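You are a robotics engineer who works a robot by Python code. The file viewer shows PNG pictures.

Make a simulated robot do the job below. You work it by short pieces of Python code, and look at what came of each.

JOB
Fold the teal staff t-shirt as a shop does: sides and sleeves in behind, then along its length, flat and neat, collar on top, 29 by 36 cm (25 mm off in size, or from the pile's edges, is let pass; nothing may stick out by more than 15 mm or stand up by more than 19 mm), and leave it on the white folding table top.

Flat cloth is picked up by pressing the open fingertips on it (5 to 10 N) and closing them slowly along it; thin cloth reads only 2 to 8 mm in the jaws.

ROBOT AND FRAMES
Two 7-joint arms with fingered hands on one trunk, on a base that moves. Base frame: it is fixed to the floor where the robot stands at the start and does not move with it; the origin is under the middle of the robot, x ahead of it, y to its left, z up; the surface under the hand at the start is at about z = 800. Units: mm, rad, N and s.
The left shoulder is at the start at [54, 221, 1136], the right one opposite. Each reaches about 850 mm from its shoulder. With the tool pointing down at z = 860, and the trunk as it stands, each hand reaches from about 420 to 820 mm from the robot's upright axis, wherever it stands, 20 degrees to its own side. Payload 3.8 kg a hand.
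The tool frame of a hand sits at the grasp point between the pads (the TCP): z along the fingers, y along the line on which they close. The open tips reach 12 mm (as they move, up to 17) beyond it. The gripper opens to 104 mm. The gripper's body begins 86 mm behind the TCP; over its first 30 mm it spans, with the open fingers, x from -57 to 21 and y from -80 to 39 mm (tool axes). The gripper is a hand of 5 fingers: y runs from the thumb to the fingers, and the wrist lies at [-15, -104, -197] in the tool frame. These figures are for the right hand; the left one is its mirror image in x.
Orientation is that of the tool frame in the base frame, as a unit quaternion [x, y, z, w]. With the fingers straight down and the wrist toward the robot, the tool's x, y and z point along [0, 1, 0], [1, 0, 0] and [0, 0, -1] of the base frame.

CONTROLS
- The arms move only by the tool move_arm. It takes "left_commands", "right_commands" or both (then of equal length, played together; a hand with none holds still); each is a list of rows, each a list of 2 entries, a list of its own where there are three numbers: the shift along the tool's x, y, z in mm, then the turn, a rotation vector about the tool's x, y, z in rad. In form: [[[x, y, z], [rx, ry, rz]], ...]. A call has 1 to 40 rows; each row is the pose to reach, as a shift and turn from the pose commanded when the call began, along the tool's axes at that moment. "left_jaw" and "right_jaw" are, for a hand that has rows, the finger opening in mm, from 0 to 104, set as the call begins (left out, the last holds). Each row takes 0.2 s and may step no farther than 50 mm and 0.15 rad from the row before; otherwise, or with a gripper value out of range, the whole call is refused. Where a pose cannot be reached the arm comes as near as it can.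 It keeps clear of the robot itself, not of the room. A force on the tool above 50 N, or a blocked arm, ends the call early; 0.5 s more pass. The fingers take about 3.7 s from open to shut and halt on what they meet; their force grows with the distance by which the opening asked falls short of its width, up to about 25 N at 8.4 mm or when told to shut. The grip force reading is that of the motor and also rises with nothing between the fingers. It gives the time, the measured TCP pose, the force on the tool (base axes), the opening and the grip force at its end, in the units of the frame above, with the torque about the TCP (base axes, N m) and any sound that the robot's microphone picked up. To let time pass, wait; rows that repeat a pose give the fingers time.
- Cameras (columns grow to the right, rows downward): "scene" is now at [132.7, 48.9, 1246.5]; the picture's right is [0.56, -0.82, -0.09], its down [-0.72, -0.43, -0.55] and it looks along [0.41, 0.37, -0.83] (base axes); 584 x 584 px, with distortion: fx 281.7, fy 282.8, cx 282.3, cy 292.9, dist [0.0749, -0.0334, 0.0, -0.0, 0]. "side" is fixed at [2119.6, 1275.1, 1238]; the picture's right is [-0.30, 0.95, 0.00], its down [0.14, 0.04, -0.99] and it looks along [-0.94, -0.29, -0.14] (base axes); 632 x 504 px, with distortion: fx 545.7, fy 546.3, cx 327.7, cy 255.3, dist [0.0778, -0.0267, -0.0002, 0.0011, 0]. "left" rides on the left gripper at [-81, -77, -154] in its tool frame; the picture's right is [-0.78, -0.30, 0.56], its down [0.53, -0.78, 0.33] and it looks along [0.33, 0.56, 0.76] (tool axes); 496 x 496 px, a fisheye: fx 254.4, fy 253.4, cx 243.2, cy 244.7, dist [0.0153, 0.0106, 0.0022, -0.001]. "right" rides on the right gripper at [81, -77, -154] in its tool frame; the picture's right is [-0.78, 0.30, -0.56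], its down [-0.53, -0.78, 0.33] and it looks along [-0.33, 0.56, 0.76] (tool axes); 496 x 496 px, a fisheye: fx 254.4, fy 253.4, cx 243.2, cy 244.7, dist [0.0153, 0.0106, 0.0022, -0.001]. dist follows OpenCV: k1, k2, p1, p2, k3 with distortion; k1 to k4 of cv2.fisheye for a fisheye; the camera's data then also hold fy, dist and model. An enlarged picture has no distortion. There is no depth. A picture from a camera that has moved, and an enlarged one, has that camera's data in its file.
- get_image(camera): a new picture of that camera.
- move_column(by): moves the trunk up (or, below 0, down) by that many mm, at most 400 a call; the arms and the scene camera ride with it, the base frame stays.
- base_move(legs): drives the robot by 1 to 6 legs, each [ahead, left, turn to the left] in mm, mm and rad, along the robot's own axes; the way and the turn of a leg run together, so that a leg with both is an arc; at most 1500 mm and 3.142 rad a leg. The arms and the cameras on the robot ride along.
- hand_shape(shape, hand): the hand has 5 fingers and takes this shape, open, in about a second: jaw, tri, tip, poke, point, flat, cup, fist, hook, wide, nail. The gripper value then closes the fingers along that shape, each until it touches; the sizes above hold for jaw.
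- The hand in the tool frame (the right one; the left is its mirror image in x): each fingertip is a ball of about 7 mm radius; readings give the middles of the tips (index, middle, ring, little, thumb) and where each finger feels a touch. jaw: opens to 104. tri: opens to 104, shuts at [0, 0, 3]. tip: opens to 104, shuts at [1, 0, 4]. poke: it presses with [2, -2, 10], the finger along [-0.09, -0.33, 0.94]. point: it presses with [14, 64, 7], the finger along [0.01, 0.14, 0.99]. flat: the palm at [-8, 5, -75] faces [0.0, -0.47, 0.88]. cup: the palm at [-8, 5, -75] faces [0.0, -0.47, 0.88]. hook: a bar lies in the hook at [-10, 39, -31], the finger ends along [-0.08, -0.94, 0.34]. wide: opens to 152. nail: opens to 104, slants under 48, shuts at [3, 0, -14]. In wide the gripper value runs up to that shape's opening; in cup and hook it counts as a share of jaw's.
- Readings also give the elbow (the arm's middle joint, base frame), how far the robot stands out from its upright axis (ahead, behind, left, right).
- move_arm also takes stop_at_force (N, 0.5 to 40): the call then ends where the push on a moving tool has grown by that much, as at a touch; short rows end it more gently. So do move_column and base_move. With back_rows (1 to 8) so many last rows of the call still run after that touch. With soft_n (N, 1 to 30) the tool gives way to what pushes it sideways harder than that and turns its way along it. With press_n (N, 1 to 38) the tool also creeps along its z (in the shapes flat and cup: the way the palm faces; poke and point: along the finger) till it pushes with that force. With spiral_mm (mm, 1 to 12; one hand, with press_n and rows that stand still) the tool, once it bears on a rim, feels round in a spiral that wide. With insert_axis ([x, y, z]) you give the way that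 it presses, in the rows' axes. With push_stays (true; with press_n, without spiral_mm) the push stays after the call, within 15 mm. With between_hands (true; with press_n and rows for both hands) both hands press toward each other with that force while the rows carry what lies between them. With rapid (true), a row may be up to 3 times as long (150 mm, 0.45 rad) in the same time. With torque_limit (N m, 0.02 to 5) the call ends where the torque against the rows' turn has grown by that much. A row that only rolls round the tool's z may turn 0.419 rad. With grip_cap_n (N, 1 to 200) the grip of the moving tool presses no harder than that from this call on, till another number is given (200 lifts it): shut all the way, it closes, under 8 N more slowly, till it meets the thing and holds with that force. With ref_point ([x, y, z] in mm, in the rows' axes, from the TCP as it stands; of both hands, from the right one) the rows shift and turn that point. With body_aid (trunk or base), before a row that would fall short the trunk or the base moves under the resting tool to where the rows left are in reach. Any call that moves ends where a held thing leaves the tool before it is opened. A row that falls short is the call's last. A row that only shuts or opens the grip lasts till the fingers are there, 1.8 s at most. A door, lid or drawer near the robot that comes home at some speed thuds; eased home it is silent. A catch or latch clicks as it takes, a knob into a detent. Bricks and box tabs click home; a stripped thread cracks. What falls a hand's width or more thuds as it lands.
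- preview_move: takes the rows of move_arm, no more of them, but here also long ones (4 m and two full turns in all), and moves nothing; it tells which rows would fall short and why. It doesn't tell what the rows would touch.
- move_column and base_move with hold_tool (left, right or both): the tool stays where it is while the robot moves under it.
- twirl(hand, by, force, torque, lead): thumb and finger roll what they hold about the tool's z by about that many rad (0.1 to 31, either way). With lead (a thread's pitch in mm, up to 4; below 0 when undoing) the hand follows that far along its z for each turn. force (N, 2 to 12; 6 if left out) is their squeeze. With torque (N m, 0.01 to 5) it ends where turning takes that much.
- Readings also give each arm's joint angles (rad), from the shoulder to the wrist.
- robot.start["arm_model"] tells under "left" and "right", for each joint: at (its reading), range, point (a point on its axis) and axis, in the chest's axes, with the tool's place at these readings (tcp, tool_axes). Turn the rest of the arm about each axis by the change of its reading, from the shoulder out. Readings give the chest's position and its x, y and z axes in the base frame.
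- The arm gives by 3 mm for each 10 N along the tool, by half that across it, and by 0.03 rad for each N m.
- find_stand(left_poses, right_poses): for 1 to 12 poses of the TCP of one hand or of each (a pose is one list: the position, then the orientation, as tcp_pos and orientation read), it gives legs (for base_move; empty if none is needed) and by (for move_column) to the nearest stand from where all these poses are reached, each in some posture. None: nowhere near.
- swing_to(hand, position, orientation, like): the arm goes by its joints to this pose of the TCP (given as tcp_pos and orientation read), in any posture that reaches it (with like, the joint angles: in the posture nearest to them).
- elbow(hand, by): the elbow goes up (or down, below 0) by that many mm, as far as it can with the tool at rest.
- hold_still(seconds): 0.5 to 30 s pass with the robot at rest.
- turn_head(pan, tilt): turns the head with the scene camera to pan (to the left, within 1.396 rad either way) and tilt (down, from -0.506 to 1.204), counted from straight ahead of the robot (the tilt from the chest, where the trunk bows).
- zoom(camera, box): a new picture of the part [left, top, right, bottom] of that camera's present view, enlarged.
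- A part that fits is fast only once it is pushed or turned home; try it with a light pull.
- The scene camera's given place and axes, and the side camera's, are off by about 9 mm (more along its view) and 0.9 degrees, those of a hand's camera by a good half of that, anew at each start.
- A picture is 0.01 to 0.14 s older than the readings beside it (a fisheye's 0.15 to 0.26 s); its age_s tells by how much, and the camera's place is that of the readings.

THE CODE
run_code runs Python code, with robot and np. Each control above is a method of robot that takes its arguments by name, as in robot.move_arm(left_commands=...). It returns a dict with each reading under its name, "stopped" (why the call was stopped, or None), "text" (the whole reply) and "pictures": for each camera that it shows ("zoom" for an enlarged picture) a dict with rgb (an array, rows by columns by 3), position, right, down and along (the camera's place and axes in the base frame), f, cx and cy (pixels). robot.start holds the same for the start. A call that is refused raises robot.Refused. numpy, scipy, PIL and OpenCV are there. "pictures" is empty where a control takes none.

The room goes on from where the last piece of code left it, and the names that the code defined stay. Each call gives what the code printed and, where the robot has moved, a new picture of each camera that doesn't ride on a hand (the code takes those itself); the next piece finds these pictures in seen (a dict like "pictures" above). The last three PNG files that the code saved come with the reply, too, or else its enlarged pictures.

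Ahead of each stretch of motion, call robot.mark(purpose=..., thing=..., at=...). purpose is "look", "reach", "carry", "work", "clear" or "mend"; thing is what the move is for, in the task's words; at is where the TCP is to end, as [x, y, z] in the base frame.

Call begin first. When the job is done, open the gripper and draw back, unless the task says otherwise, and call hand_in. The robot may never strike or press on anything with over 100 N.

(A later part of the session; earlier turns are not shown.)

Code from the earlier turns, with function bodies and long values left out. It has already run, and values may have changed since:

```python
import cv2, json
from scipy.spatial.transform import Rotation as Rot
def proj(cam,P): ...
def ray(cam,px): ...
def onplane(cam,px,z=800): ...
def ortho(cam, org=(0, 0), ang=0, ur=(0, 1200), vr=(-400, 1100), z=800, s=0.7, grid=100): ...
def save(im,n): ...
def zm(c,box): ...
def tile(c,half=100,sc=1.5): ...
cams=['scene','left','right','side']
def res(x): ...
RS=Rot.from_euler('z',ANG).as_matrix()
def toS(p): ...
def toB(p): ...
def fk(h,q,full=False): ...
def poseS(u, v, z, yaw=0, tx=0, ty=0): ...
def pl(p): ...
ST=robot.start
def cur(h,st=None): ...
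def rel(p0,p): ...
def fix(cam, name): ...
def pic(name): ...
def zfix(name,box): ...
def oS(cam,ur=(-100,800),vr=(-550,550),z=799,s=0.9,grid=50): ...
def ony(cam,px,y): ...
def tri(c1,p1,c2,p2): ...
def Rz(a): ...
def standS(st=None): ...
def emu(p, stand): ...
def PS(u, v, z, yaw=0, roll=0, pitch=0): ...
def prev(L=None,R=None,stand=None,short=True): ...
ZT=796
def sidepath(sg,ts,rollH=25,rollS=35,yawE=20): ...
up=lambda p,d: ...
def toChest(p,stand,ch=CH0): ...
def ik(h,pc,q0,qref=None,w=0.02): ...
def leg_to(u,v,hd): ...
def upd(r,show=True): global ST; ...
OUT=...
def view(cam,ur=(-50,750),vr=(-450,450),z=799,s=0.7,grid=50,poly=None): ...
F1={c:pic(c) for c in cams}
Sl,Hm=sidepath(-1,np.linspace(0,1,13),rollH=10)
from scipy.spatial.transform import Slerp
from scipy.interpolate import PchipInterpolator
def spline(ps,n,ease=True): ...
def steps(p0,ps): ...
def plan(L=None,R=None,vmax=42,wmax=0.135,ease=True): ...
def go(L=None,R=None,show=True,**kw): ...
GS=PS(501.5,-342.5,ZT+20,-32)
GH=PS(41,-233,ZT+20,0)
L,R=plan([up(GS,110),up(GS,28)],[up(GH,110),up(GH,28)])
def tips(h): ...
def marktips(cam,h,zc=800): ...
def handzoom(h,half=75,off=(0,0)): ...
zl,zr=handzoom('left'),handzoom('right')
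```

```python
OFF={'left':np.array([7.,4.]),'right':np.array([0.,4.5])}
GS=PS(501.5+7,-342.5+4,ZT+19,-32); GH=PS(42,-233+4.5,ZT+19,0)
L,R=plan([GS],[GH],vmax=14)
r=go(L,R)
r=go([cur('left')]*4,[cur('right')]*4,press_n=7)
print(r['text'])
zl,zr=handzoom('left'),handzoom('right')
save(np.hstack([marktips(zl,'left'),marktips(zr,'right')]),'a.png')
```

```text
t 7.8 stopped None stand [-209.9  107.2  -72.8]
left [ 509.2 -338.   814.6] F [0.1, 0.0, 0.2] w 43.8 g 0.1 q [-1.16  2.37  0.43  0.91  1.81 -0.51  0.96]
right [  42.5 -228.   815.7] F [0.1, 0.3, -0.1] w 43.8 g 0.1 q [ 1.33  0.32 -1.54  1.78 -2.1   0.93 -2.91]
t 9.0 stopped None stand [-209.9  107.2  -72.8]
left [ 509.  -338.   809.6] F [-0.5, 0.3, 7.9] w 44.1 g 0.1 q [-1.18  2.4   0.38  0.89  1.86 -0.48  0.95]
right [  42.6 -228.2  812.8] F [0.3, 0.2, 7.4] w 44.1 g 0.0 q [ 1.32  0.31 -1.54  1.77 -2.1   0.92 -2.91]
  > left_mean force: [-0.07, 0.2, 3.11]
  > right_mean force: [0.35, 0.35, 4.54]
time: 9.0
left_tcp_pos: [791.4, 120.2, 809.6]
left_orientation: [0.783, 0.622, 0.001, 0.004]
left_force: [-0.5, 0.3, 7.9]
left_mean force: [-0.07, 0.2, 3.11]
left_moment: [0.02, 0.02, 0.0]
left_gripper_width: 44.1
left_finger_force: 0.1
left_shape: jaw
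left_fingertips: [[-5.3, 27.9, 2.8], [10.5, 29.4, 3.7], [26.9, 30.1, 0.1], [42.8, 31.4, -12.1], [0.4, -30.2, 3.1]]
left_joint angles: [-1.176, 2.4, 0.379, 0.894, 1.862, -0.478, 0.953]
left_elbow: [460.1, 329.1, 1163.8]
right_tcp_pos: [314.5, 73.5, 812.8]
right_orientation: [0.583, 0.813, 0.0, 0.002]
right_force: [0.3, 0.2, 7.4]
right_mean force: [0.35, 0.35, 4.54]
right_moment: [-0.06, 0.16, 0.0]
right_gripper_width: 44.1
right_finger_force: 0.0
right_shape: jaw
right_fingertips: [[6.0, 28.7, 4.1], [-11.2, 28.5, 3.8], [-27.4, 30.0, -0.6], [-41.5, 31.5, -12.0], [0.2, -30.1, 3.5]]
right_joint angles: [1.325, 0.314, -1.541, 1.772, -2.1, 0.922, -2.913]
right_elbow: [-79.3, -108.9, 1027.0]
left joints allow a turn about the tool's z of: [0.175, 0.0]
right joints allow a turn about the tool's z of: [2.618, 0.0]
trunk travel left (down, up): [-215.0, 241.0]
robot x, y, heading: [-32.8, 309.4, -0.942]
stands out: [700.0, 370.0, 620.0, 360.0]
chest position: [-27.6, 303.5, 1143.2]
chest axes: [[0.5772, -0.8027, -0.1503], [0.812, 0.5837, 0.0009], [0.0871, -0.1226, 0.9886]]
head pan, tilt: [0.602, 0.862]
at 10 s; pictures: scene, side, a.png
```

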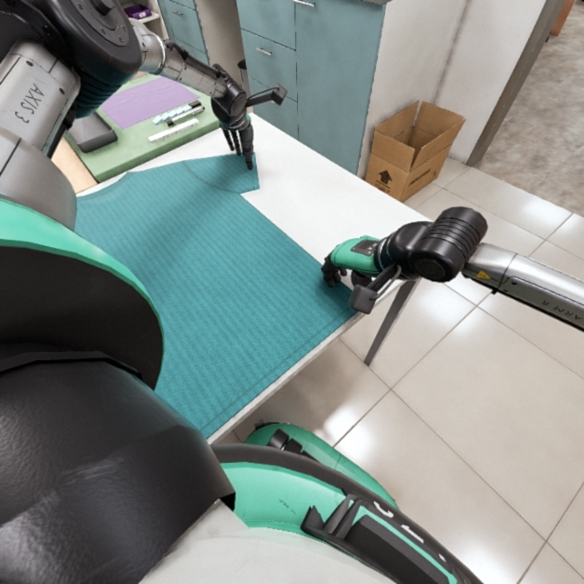

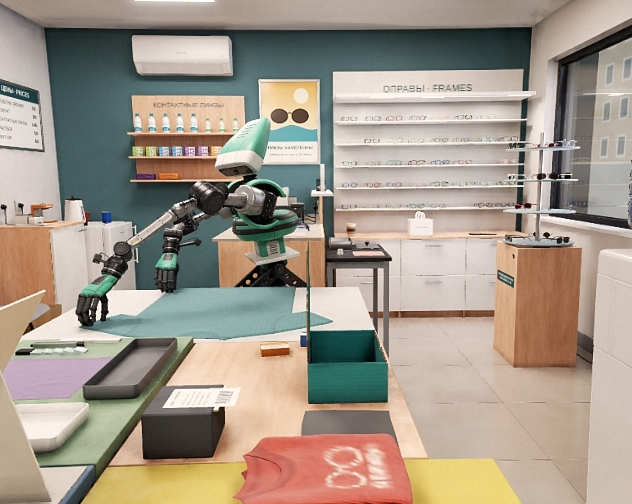

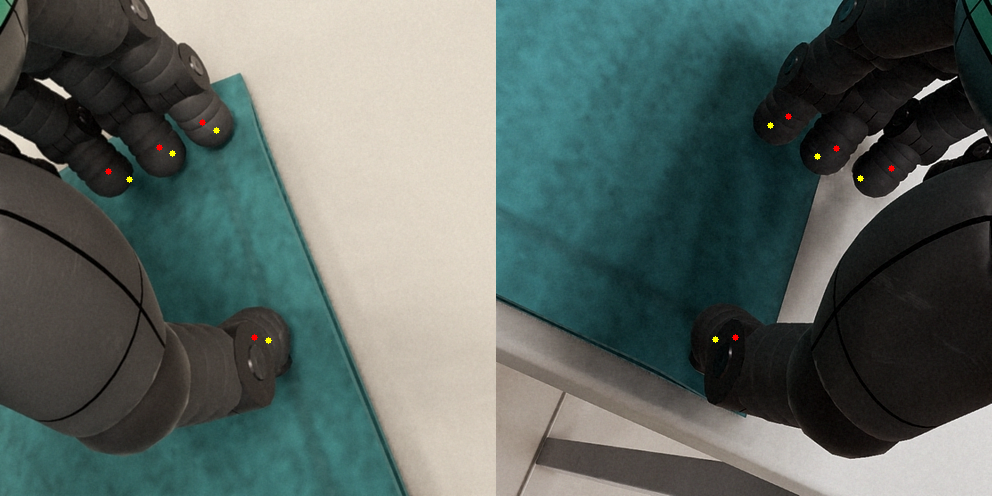

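```python
print(prev(Sl[1:],Hm[1:]))
def sh(p,du=0,dv=0,dz=0): return (p[0]+RS@np.array([du,dv,dz],float),p[1])
robot.mark(purpose='reach',thing="t-shirt's right sleeve and hem corner",at=list(map(float,cur('left')[0])))
n=10
L=[cur('left')]*n; R=[sh(cur('right'),du=min(17,2.6*(i+1))) for i in range(n)]
r=go(L,R,left_jaw=0,right_jaw=0,press_n=7)
print(r['text'])
zl,zr=handzoom('left',90),handzoom('right',90)
save(np.hstack([zl['rgb'],zr['rgb']]),'a.png')
save(zm('side',[60,260,220,350])['rgb'],'b.png')
```

```text
every row is in reach
t 12.7 stopped None stand [-209.9  107.2  -72.8]
left [ 509.4 -339.2  810.8] F [0.9, 0.5, 7.3] w 0.0 g 16.6 q [-1.15  2.45  0.27  0.89  2.   -0.45  0.9 ]
right [  59.5 -228.1  813.5] F [-0.5, 1.6, 6.1] w 0.0 g 25.0 q [ 1.33  0.26 -1.54  1.71 -2.09  0.92 -2.92]
  > left_mean force: [-0.39, 0.65, 7.54]
  > right_mean force: [-0.36, 0.02, 7.45]
time: 12.7
left_tcp_pos: [792.1, 119.2, 810.8]
left_orientation: [0.784, 0.621, 0.002, 0.0]
left_force: [0.9, 0.5, 7.3]
left_mean force: [-0.39, 0.65, 7.54]
left_moment: [0.0, 0.02, -0.04]
left_gripper_width: 0.0
left_finger_force: 16.6
left_shape: jaw
left_fingertips: [[-6.4, 2.1, 3.2], [10.7, 1.9, 3.4], [27.8, 0.7, 1.1], [41.9, 1.8, -11.8], [0.7, -13.9, 4.2]]
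left_joint angles: [-1.15, 2.449, 0.272, 0.888, 1.998, -0.45, 0.904]
left_elbow: [457.1, 319.1, 1168.9]
right_tcp_pos: [330.5, 79.1, 813.5]
right_orientation: [0.583, 0.813, -0.001, 0.001]
right_force: [-0.5, 1.6, 6.1]
right_mean force: [-0.36, 0.02, 7.45]
right_moment: [-0.09, 0.05, -0.04]
right_gripper_width: 0.0
right_finger_force: 25.0
right_shape: jaw
right_fingertips: [[5.7, 4.6, 4.8], [-13.3, 2.4, 2.9], [-26.9, -1.2, 0.6], [-42.1, 2.7, -12.0], [0.1, -8.3, 2.8]]
right_joint angles: [1.333, 0.258, -1.538, 1.714, -2.091, 0.923, -2.916]
right_elbow: [-63.0, -102.8, 1026.1]
left joints allow a turn about the tool's z of: [0.175, 0.0]
right joints allow a turn about the tool's z of: [2.269, 0.0]
trunk travel left (down, up): [-215.0, 241.0]
robot x, y, heading: [-32.8, 309.4, -0.942]
stands out: [690.0, 370.0, 610.0, 360.0]
chest position: [-27.0, 303.0, 1141.5]
chest axes: [[0.577, -0.8025, -0.1522], [0.812, 0.5837, 0.0007], [0.0883, -0.124, 0.9883]]
head pan, tilt: [0.602, 0.862]
at 14 s; pictures: scene, side, a.png, b.png
```

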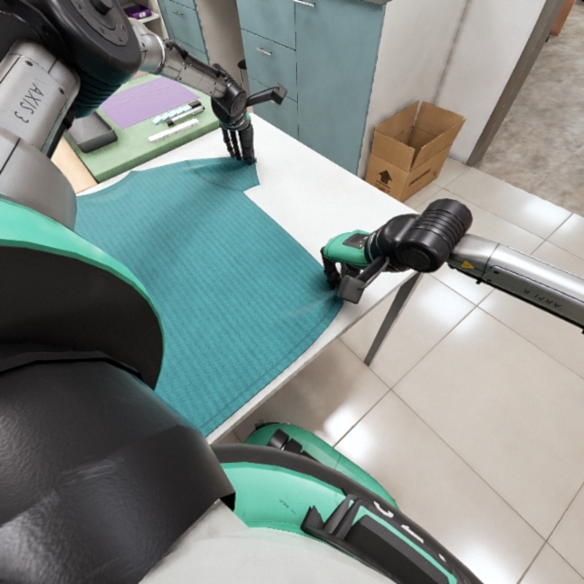

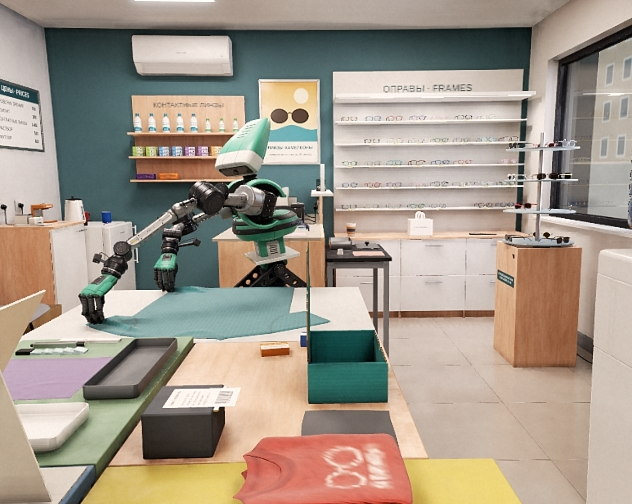

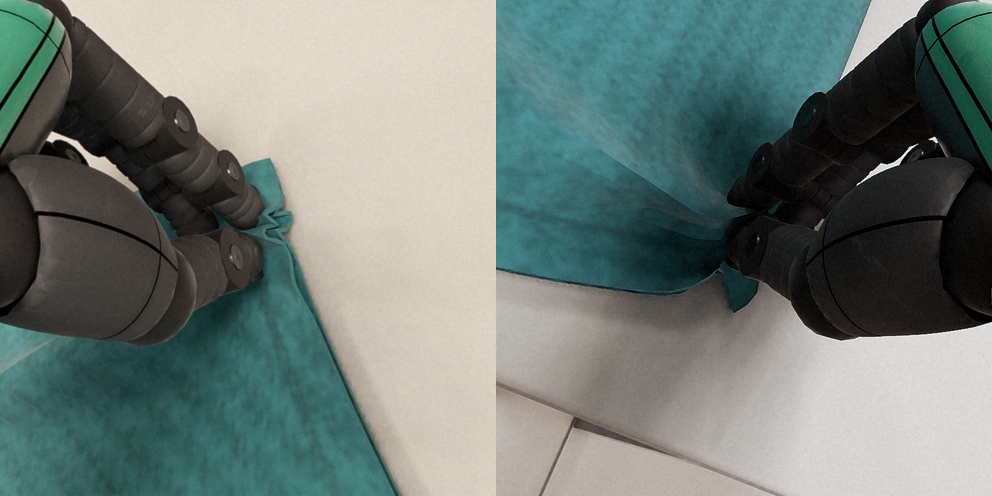

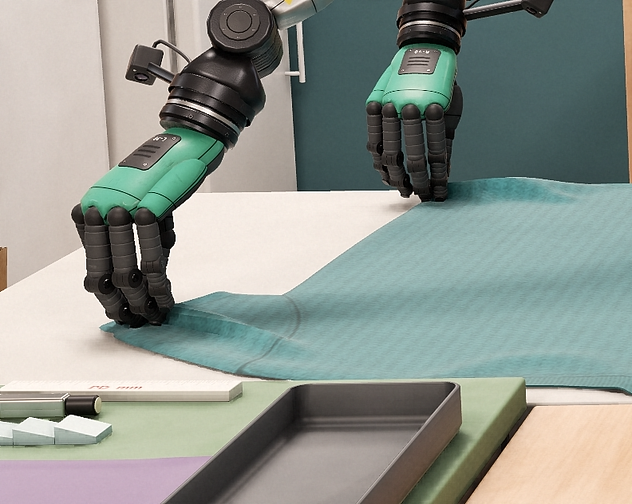

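```python
def look(poly=None,ur=(-50,750),vr=(-450,450),s=0.7,z=799,cs=('scene','left','right'),name='a.png',grid=100):
    global FF
    FF={c:pic(c) for c in cs}
    save(np.hstack([view(FF[c],ur,vr,z,s,grid,poly) for c in cs]),name)
look([OUT])
save(np.hstack([FF['left']['rgb'],FF['right']['rgb']]),'b.png')
save(zm('scene',[150,110,430,390])['rgb'],'c.png')
```

```text
at 14 s; pictures: a.png, b.png, c.png
```

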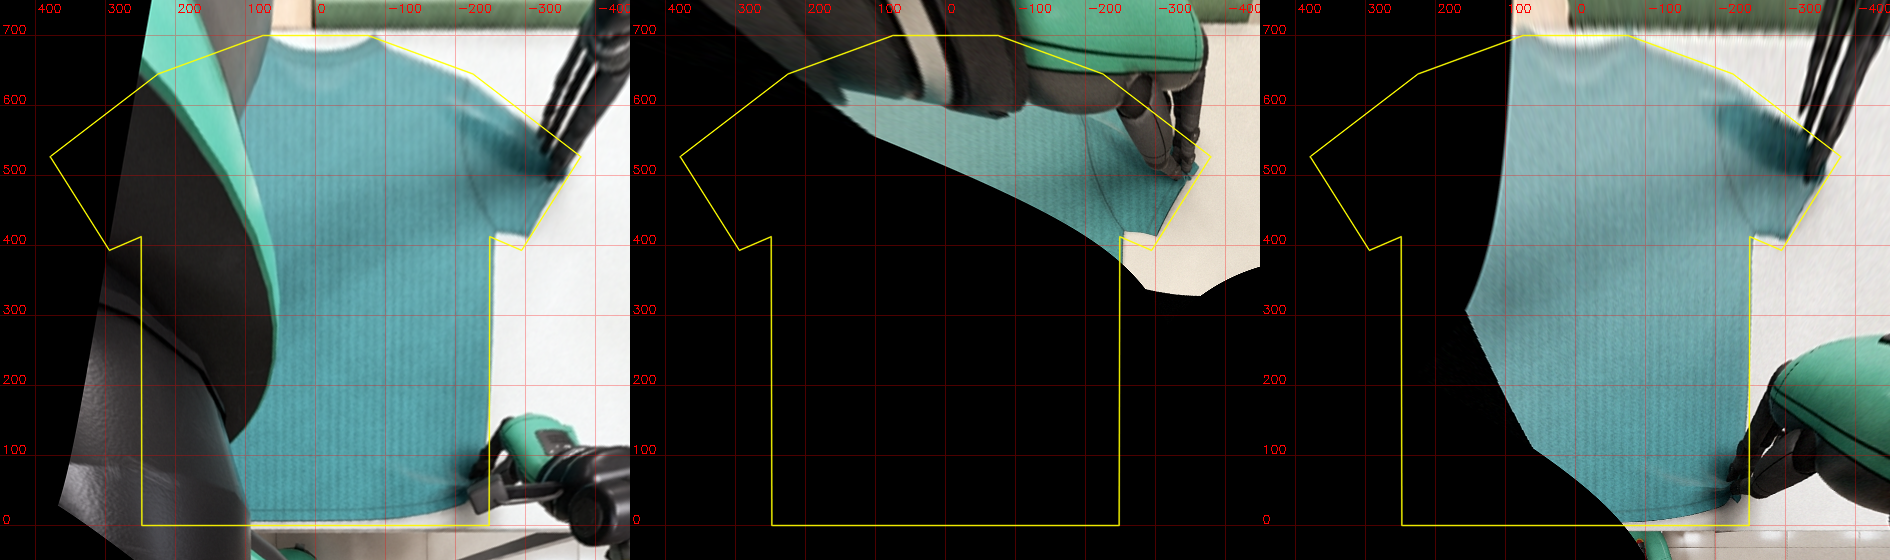

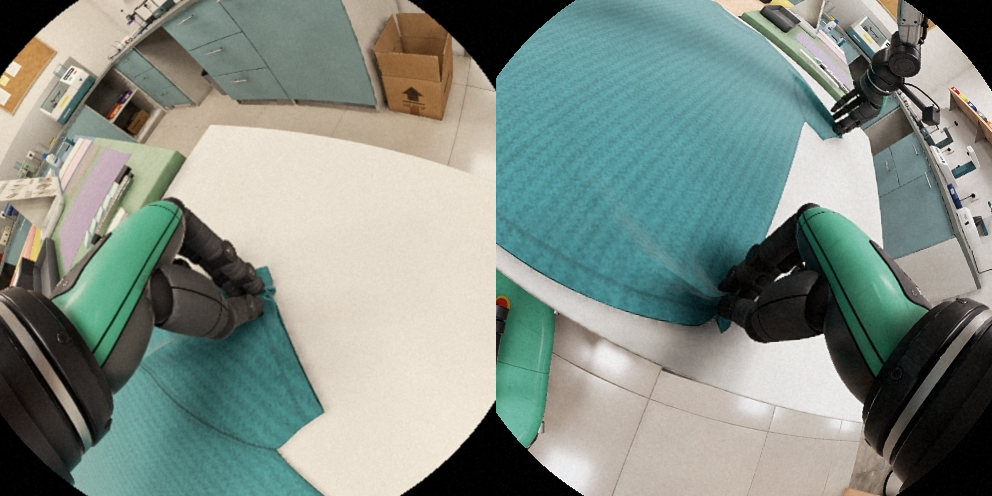

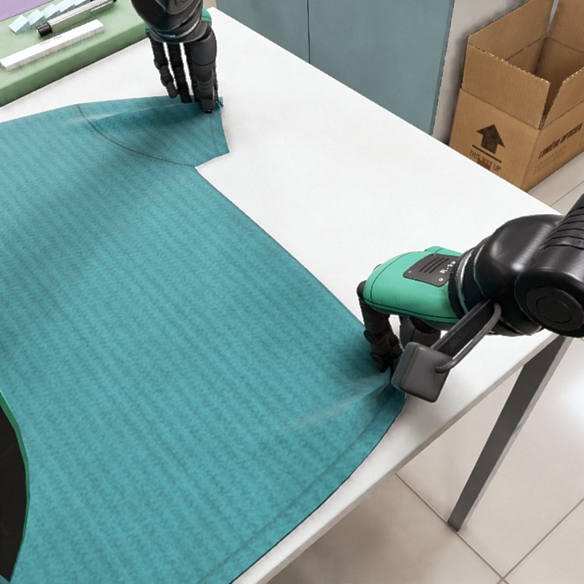

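```python
def foldpath(sg,ts,s0,h0,cS,cH,endS,endH,yaw0=32,yawE=15,rollS=40,rollH=12,kS=0.8,kH=0.85,zS=35,zH=22,duS=0,duH=0):
    Sl=[];Hm=[]
    for t in ts:
        a=np.pi*t; w=(1-np.cos(a))/2
        Sl.append(PS(s0[0]+duS*w,s0[1]+(endS-s0[1])*w,s0[2]+kS*abs(s0[1]-cS)*np.sin(a)*(1-0.1*t)+zS*t*t,sg*(yaw0-(yaw0+yawE)*t),-sg*rollS*t))
        Hm.append(PS(h0[0]+duH*w,h0[1]+(endH-h0[1])*w,h0[2]+kH*abs(h0[1]-cH)*np.sin(a)*(1-0.15*t)+zH*t*t,0,-sg*rollH*t))
    return Sl,Hm
s0=toS(cur('left')[0]); h0=toS(cur('right')[0])
ts=np.arange(1,25)/24
Sl,Hm=foldpath(-1,ts,s0,h0,-141,-141,35,-68,duS=-5,duH=-2)
print(steps(cur('left'),Sl),steps(cur('right'),Hm),prev(Sl,Hm))
robot.mark(purpose='work',thing="t-shirt's right side and sleeve",at=list(map(float,Sl[-1][0])))
r=go(Sl[:11],Hm[:11])
look([OUT])
save(np.hstack([FF['left']['rgb'],FF['right']['rgb']]),'b.png')
save(zm('side',[80,220,280,360])['rgb'],'c.png')
```

```text
(np.float64(24.508841024369357), 0.04796000563461726) (np.float64(10.498377277072759), 0.008726646259971675) every row is in reach
t 16.9 stopped None stand [-209.9  107.2  -72.8]
left [ 507.  -175.6  963.7] F [-0.3, 0.0, -0.4] w 0.0 g 25.0 q [ 0.03  2.3  -0.52  1.71  1.63 -0.41  1.53]
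right [  58.3 -159.   882.7] F [0.8, 0.2, -0.3] w 0.0 g 25.1 q [ 1.44  0.2  -1.52  1.97 -2.22  1.14 -2.63]
at 17 s; pictures: scene, side, a.png, b.png, c.png
```

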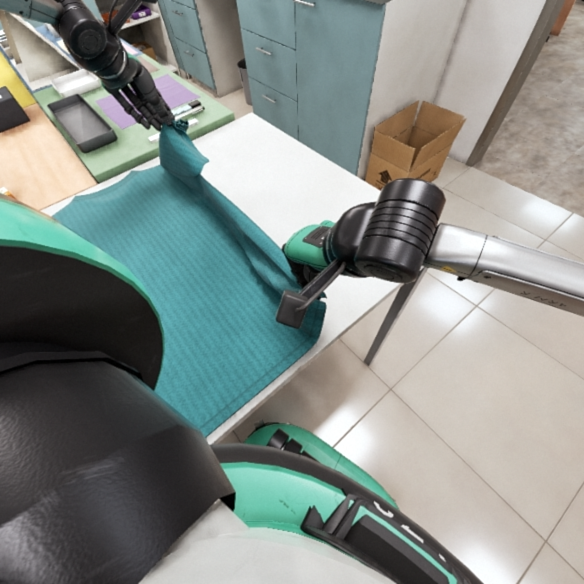

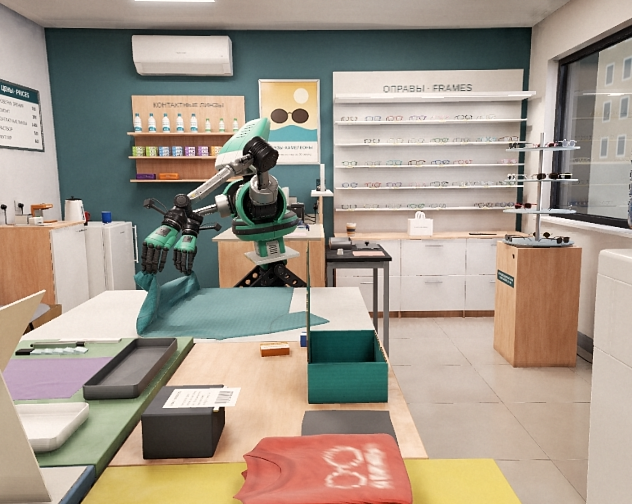

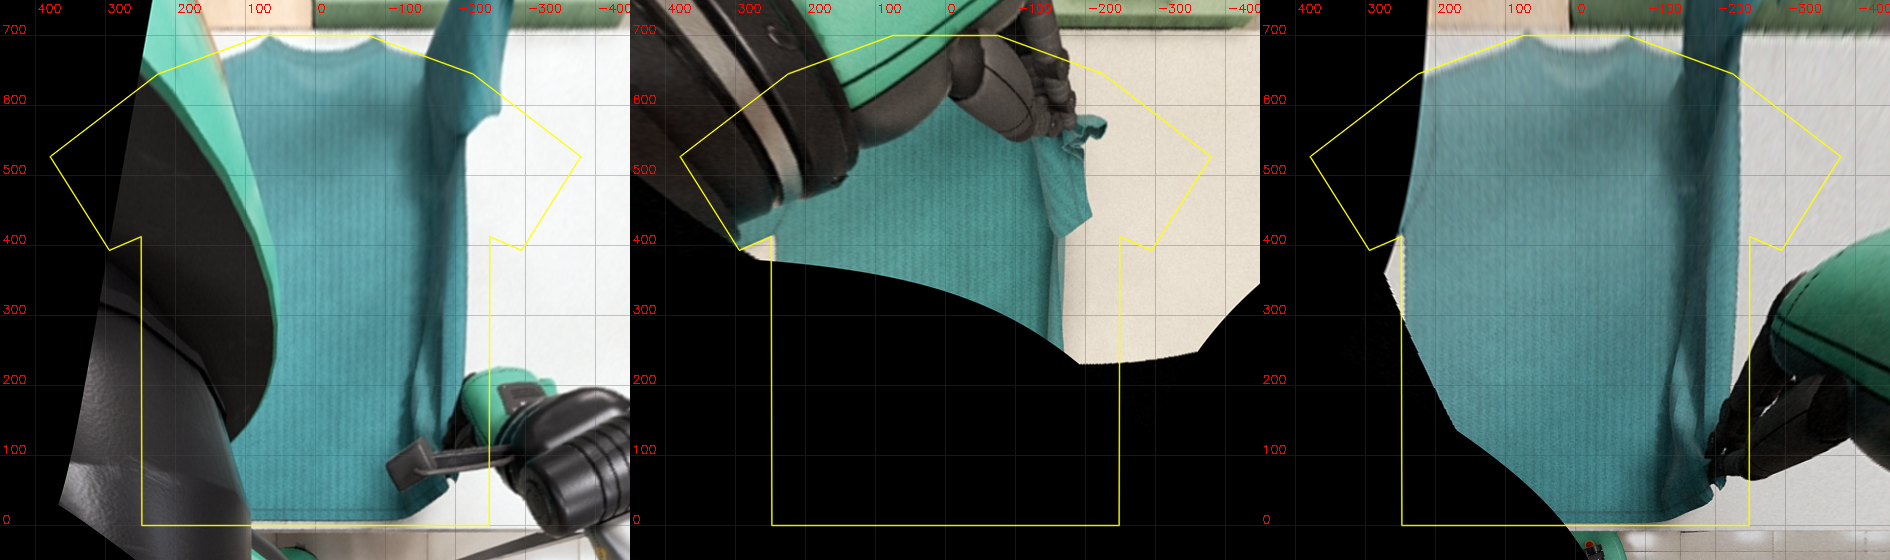

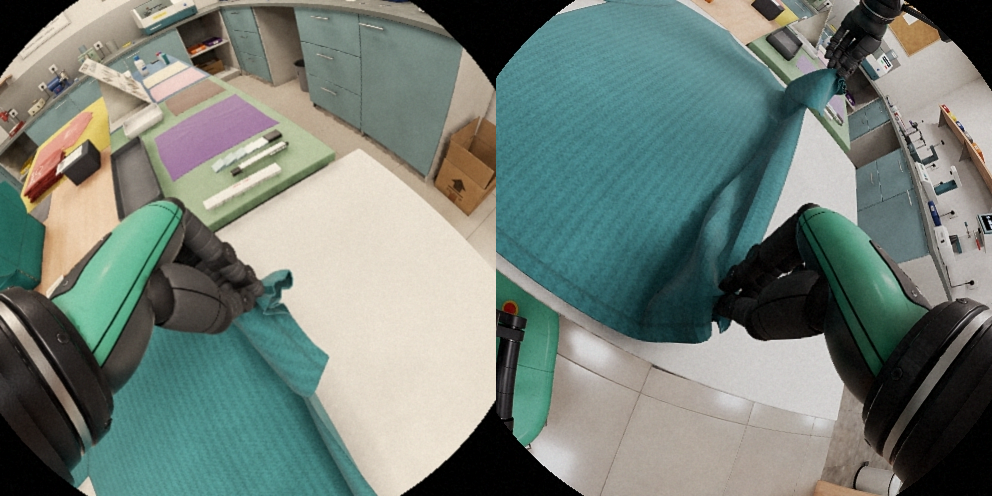

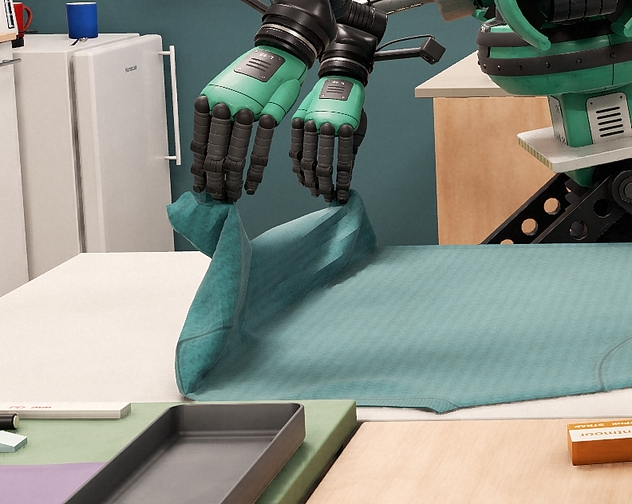

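```python
save(zm('scene',[130,100,380,370])['rgb'],'a.png')
save(np.hstack([zm('right',[130,60,370,360])['rgb'],zm('left',[190,230,390,490])['rgb']]),'b.png')
save(zm('side',[125,255,215,345])['rgb'],'c.png')
```

```text
at 17 s; pictures: a.png, b.png, c.png
```

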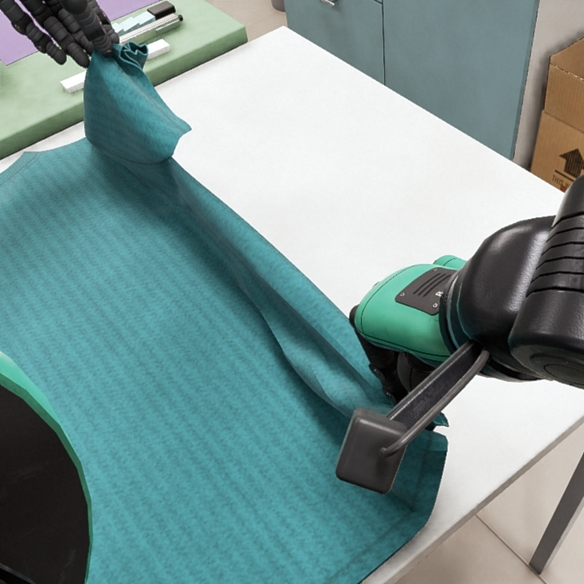

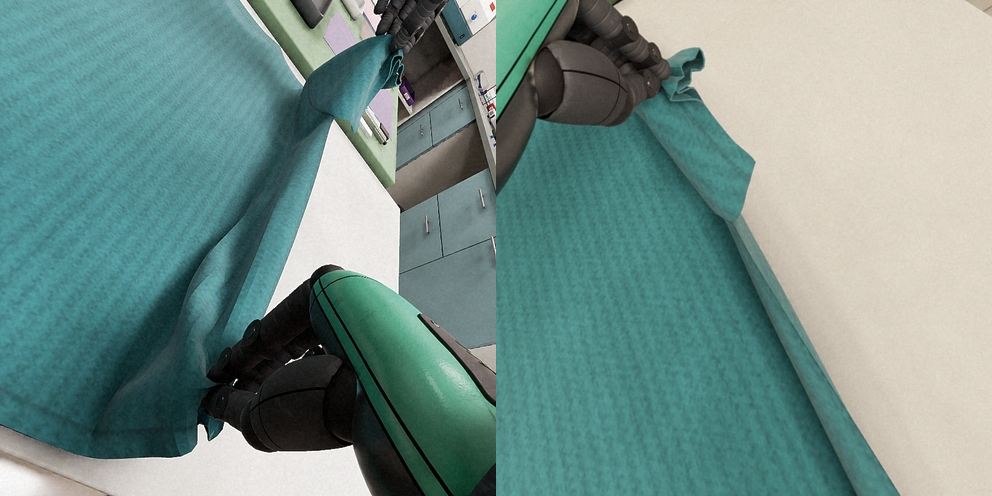

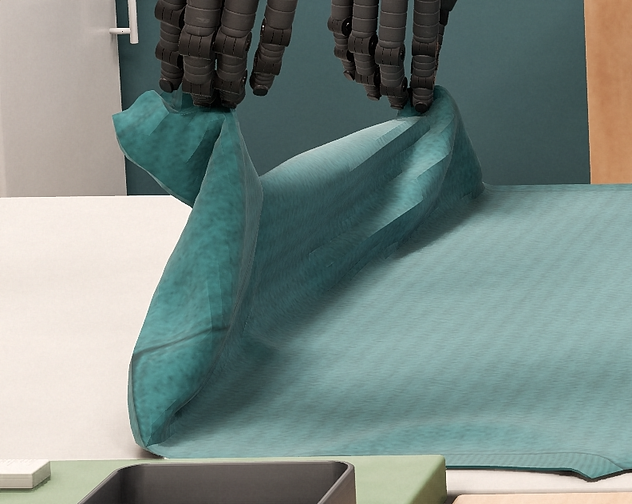

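```python
r=go(Sl[11:],Hm[11:])
BOX=[(0,-145),(700,-145),(700,145),(0,145)]
look([OUT,BOX])
save(np.hstack([FF['left']['rgb'],FF['right']['rgb']]),'b.png')
save(zm('side',[130,240,290,360])['rgb'],'c.png')
```

```text
t 20.6 stopped None stand [-209.9  107.2  -72.8]
left [504.8  34.9 845.4] F [-0.9, 0.1, -0.1] w 0.0 g 24.9 q [ 1.49  2.3  -1.95  2.02  0.24 -0.46  2.49]
right [ 56.6 -67.8 836. ] F [0.7, 0.5, -0.4] w 0.0 g 25.3 q [ 1.38  0.   -1.72  2.05 -2.55  1.28 -2.34]
at 21 s; pictures: scene, side, a.png, b.png, c.png
```

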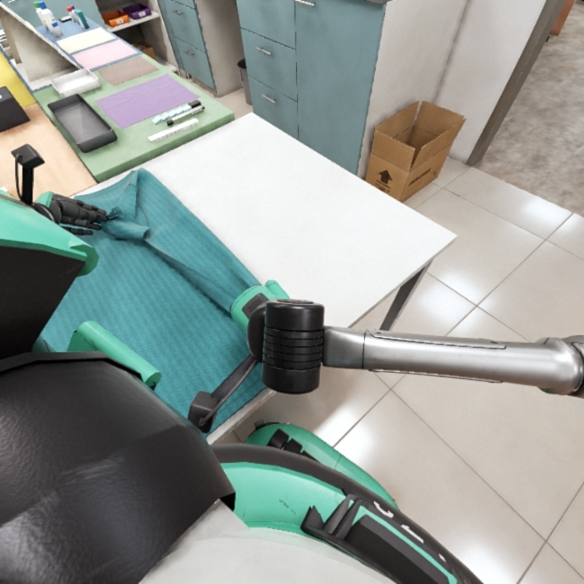

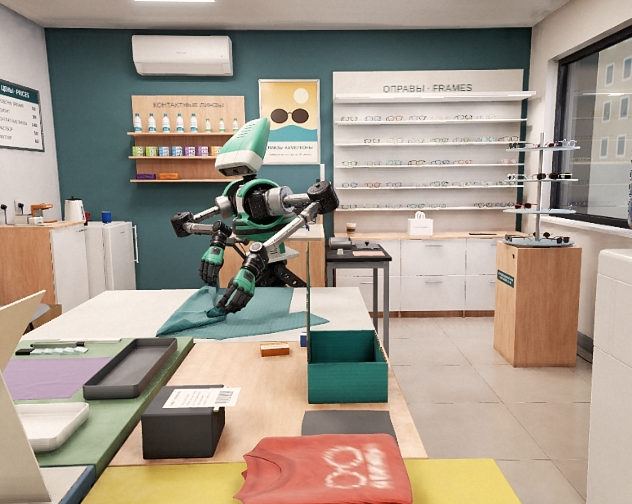

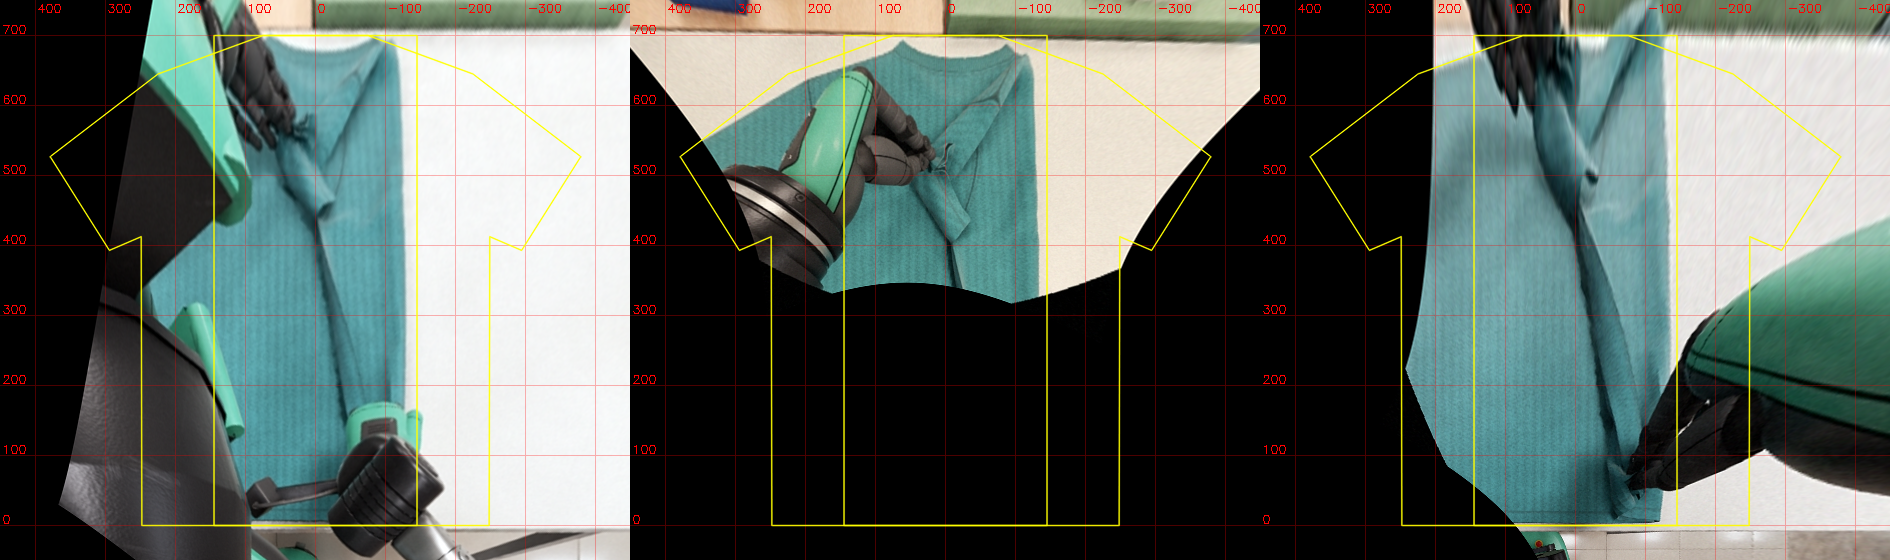

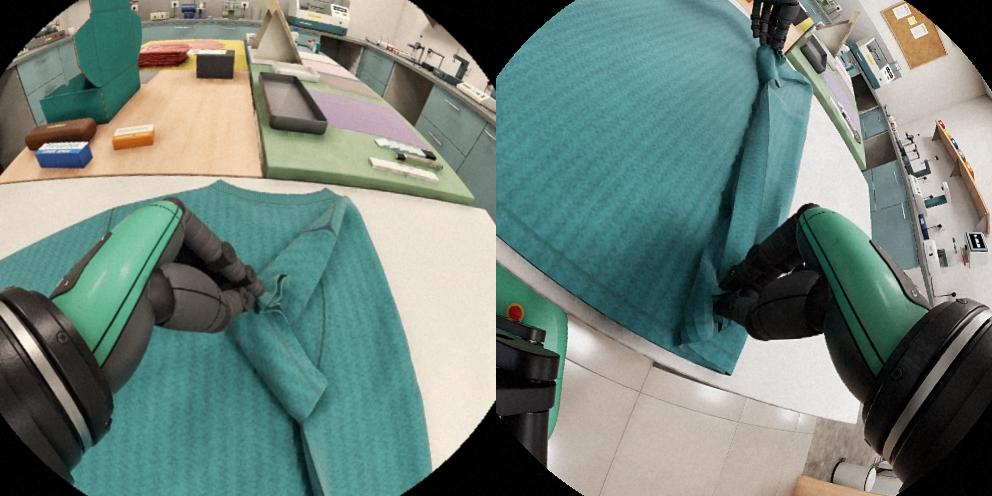

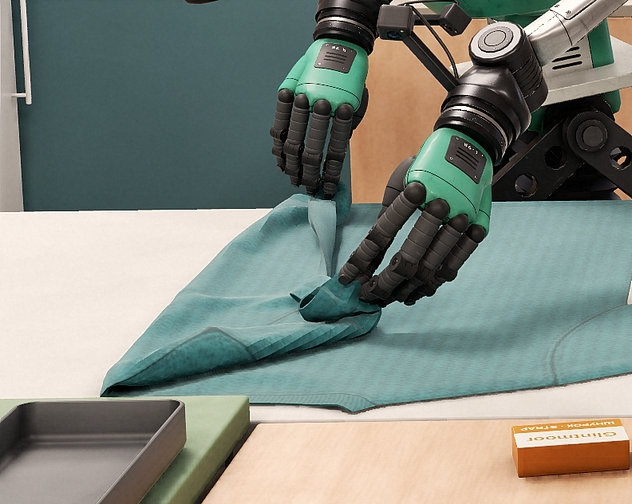

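```python
for rs,zs in ((60,850),(70,856),(80,862)):
    L,R=plan([PS(503,12,zs,15,rs)],None,vmax=8,wmax=0.08); print(rs,prev(L,None))
for rh in (25,32,40,50):
    L,R=plan(None,[PS(55,-96,836,0,rh)],vmax=8,wmax=0.08); print(rh,prev(None,R))
zc=zfix('side',[145,275,235,347]); save(zc['rgb'],'a.png')
save(zm('left',[200,160,440,470])['rgb'],'b.png')
save(zm('right',[140,150,330,400])['rgb'],'c.png')
```

```text
60 every row is in reach
70 every row is in reach
80 left hand would fall short: row 9, 10, 11, 12 (row 9: joint 2, 7 at its end (1 is at the shoulder); short by 2.0 mm and 0.087 rad; another posture of the arm reaches the last pose; with body_aid the robot looks for a place from which the rows are in reach)
25 every row is in reach
32 right hand would fall short: row 5, 6 (row 5: the arm would meet the robot's body; short by 4.0 mm and 0.052 rad; the last pose is in reach with the trunk moved by 50.0 mm; with body_aid the robot looks for a place from which the rows are in reach)
40 right hand would fall short: row 5, 6, 7, 8 (row 5: the arm would meet the robot's body; short by 7.0 mm and 0.122 rad; the last pose is in reach with the trunk moved by 100.0 mm; with body_aid the robot looks for a place from which the rows are in reach)
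50 right hand would fall short: row 5, 6, 7, 8, 9, 10, 11 (row 5: the arm would meet the robot's body; short by 4.0 mm and 0.105 rad; the last pose is in reach with the trunk moved by 50.0 mm; with body_aid the robot looks for a place from which the rows are in reach)
at 21 s; pictures: scene, side, a.png, b.png, c.png
```

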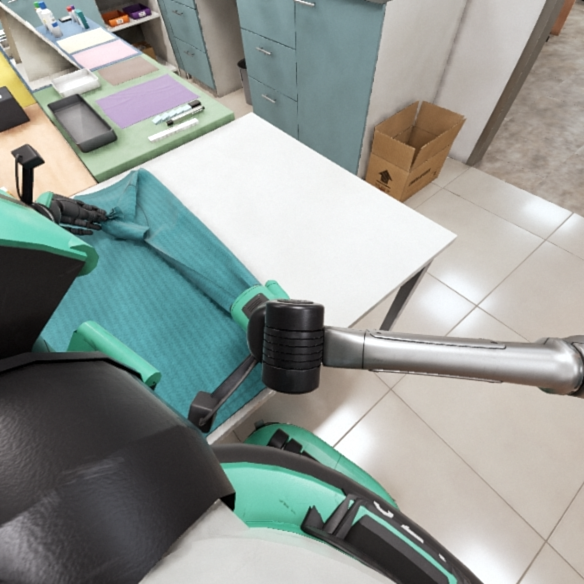

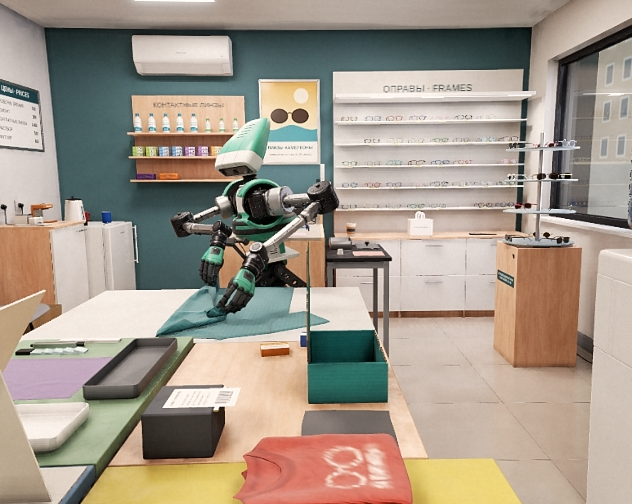

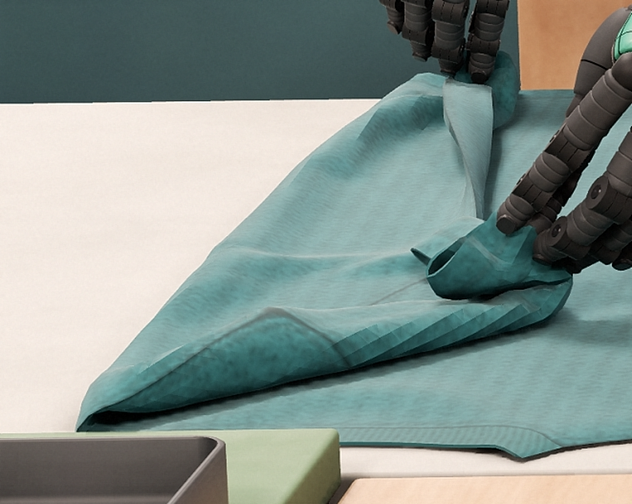

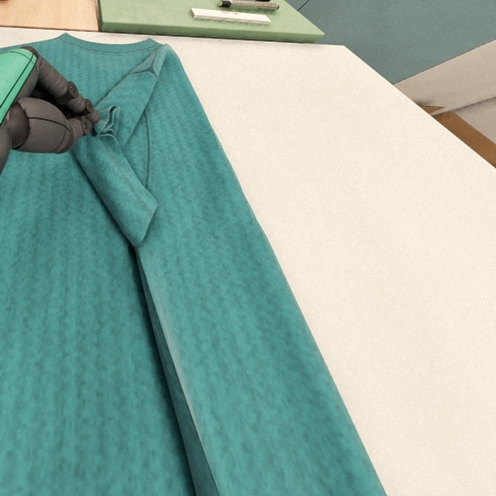

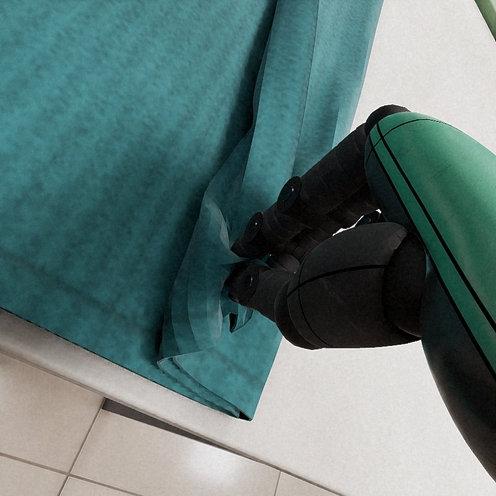

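```python
L,R=plan([PS(507,-20,905,10,48),PS(510,-105,940,3,55)],[PS(56,-100,858,0,17),PS(55,-140,864,0,22)],vmax=22,wmax=0.08)
print(len(L),prev(L,R))
robot.mark(purpose='mend',thing="t-shirt's right side fold",at=list(map(float,L[-1][0])))
r=go(L,R)
look([OUT,BOX])
save(np.hstack([FF['left']['rgb'],FF['right']['rgb']]),'b.png')
save(zm('side',[125,250,245,346])['rgb'],'c.png')
```

```text
10 every row is in reach
t 23.3 stopped None stand [-209.9  107.2  -72.8]
left [ 510.3 -105.8  940. ] F [-1.3, 0.3, -0.8] w 0.0 g 25.2 q [ 1.51  2.12 -1.73  1.96  0.38 -0.34  2.47]
right [  55.2 -140.3  864.5] F [0.7, 0.0, -0.2] w 0.0 g 25.0 q [ 1.49  0.07 -1.69  2.05 -2.54  1.3  -2.46]
at 24 s; pictures: scene, side, a.png, b.png, c.png
```

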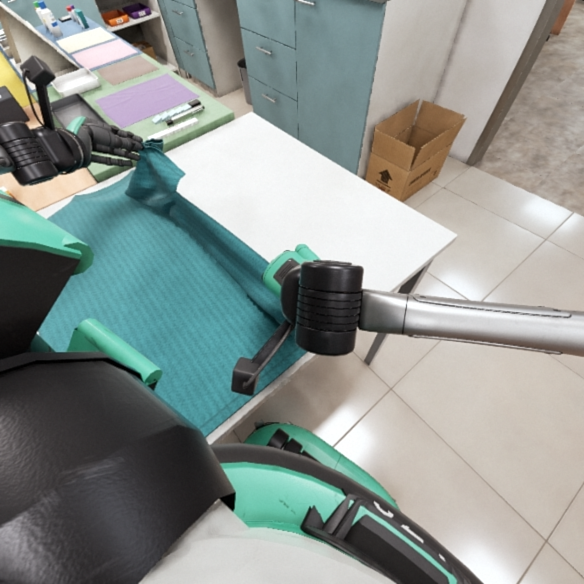

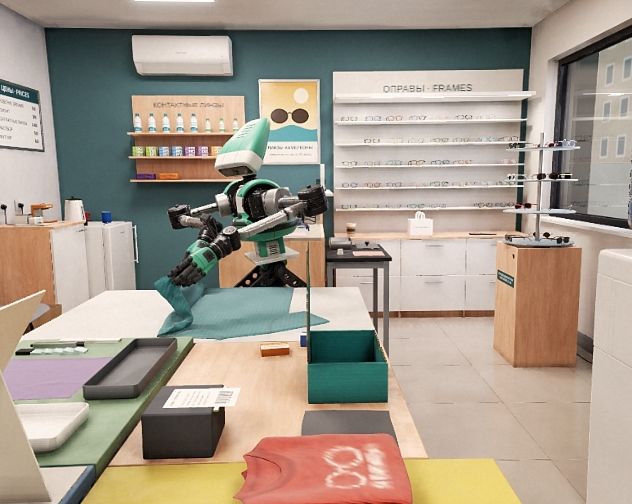

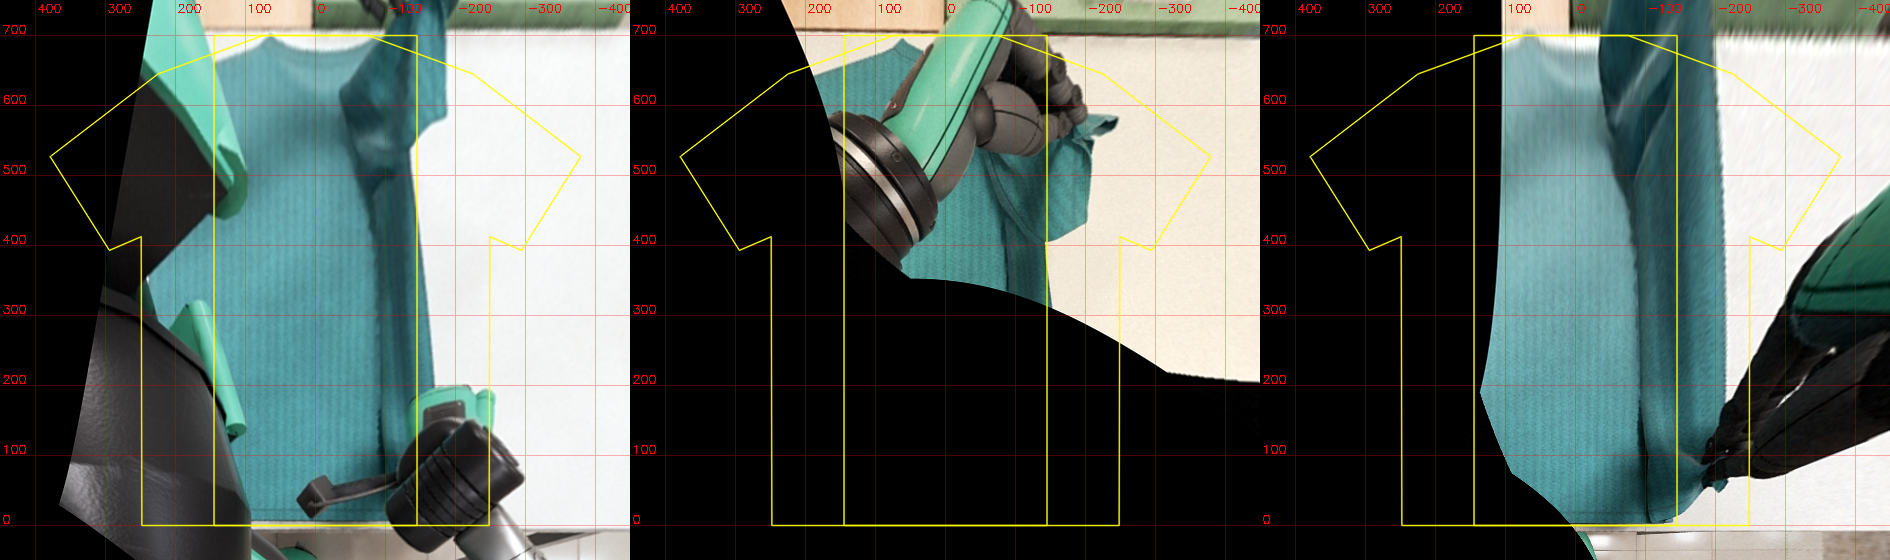

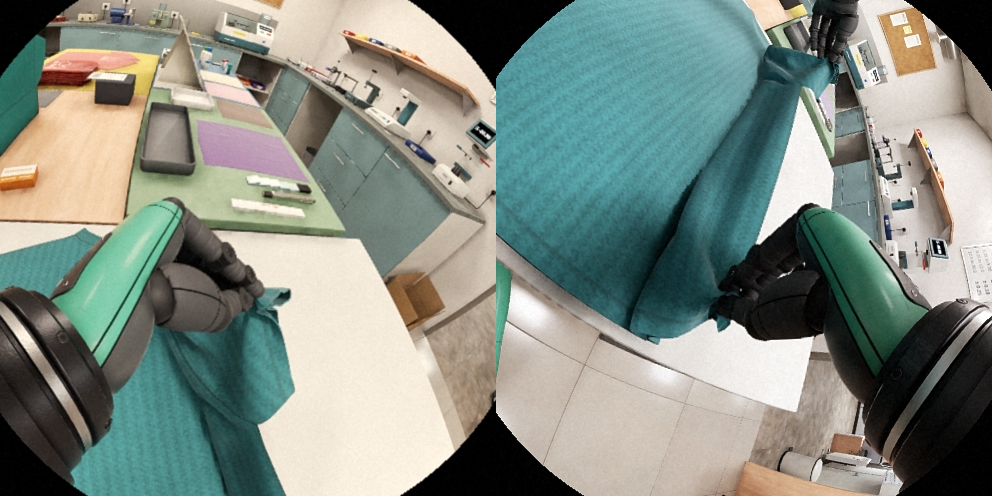

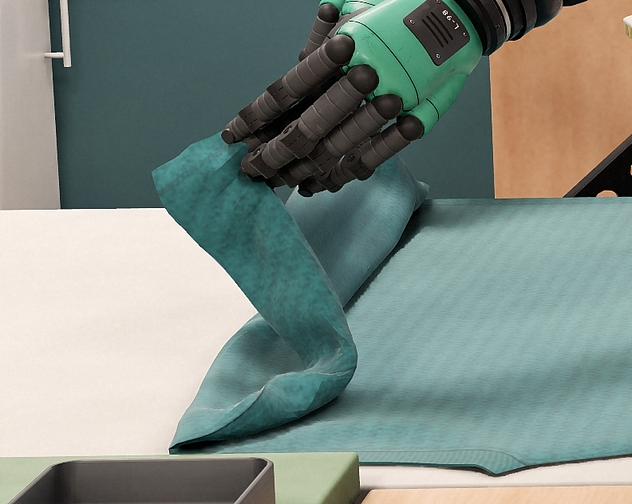

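```python
L,R=plan([PS(509,-170,968,-5,45),PS(508,-245,955,-12,35)],[PS(56,-162,880,0,17),PS(57,-188,880,0,12)],vmax=20,wmax=0.08)
print(len(L),prev(L,R))
robot.mark(purpose='mend',thing="t-shirt's right side fold",at=list(map(float,L[-1][0])))
r=go(L,R)
look([OUT,BOX])
save(np.hstack([FF['left']['rgb'],FF['right']['rgb']]),'b.png')
save(zm('side',[105,250,225,346])['rgb'],'c.png')
```

```text
10 every row is in reach
t 26.4 stopped None stand [-209.9  107.2  -72.8]
left [ 507.  -244.3  954.5] F [-0.6, -0.1, -0.8] w 0.0 g 24.5 q [ 0.8   1.67 -0.8   1.61  1.17 -0.66  1.51]
right [  57.3 -188.   879.6] F [0.5, 0.0, 0.2] w 0.0 g 25.2 q [ 1.5   0.21 -1.58  1.96 -2.28  1.12 -2.64]
at 27 s; pictures: scene, side, a.png, b.png, c.png
```

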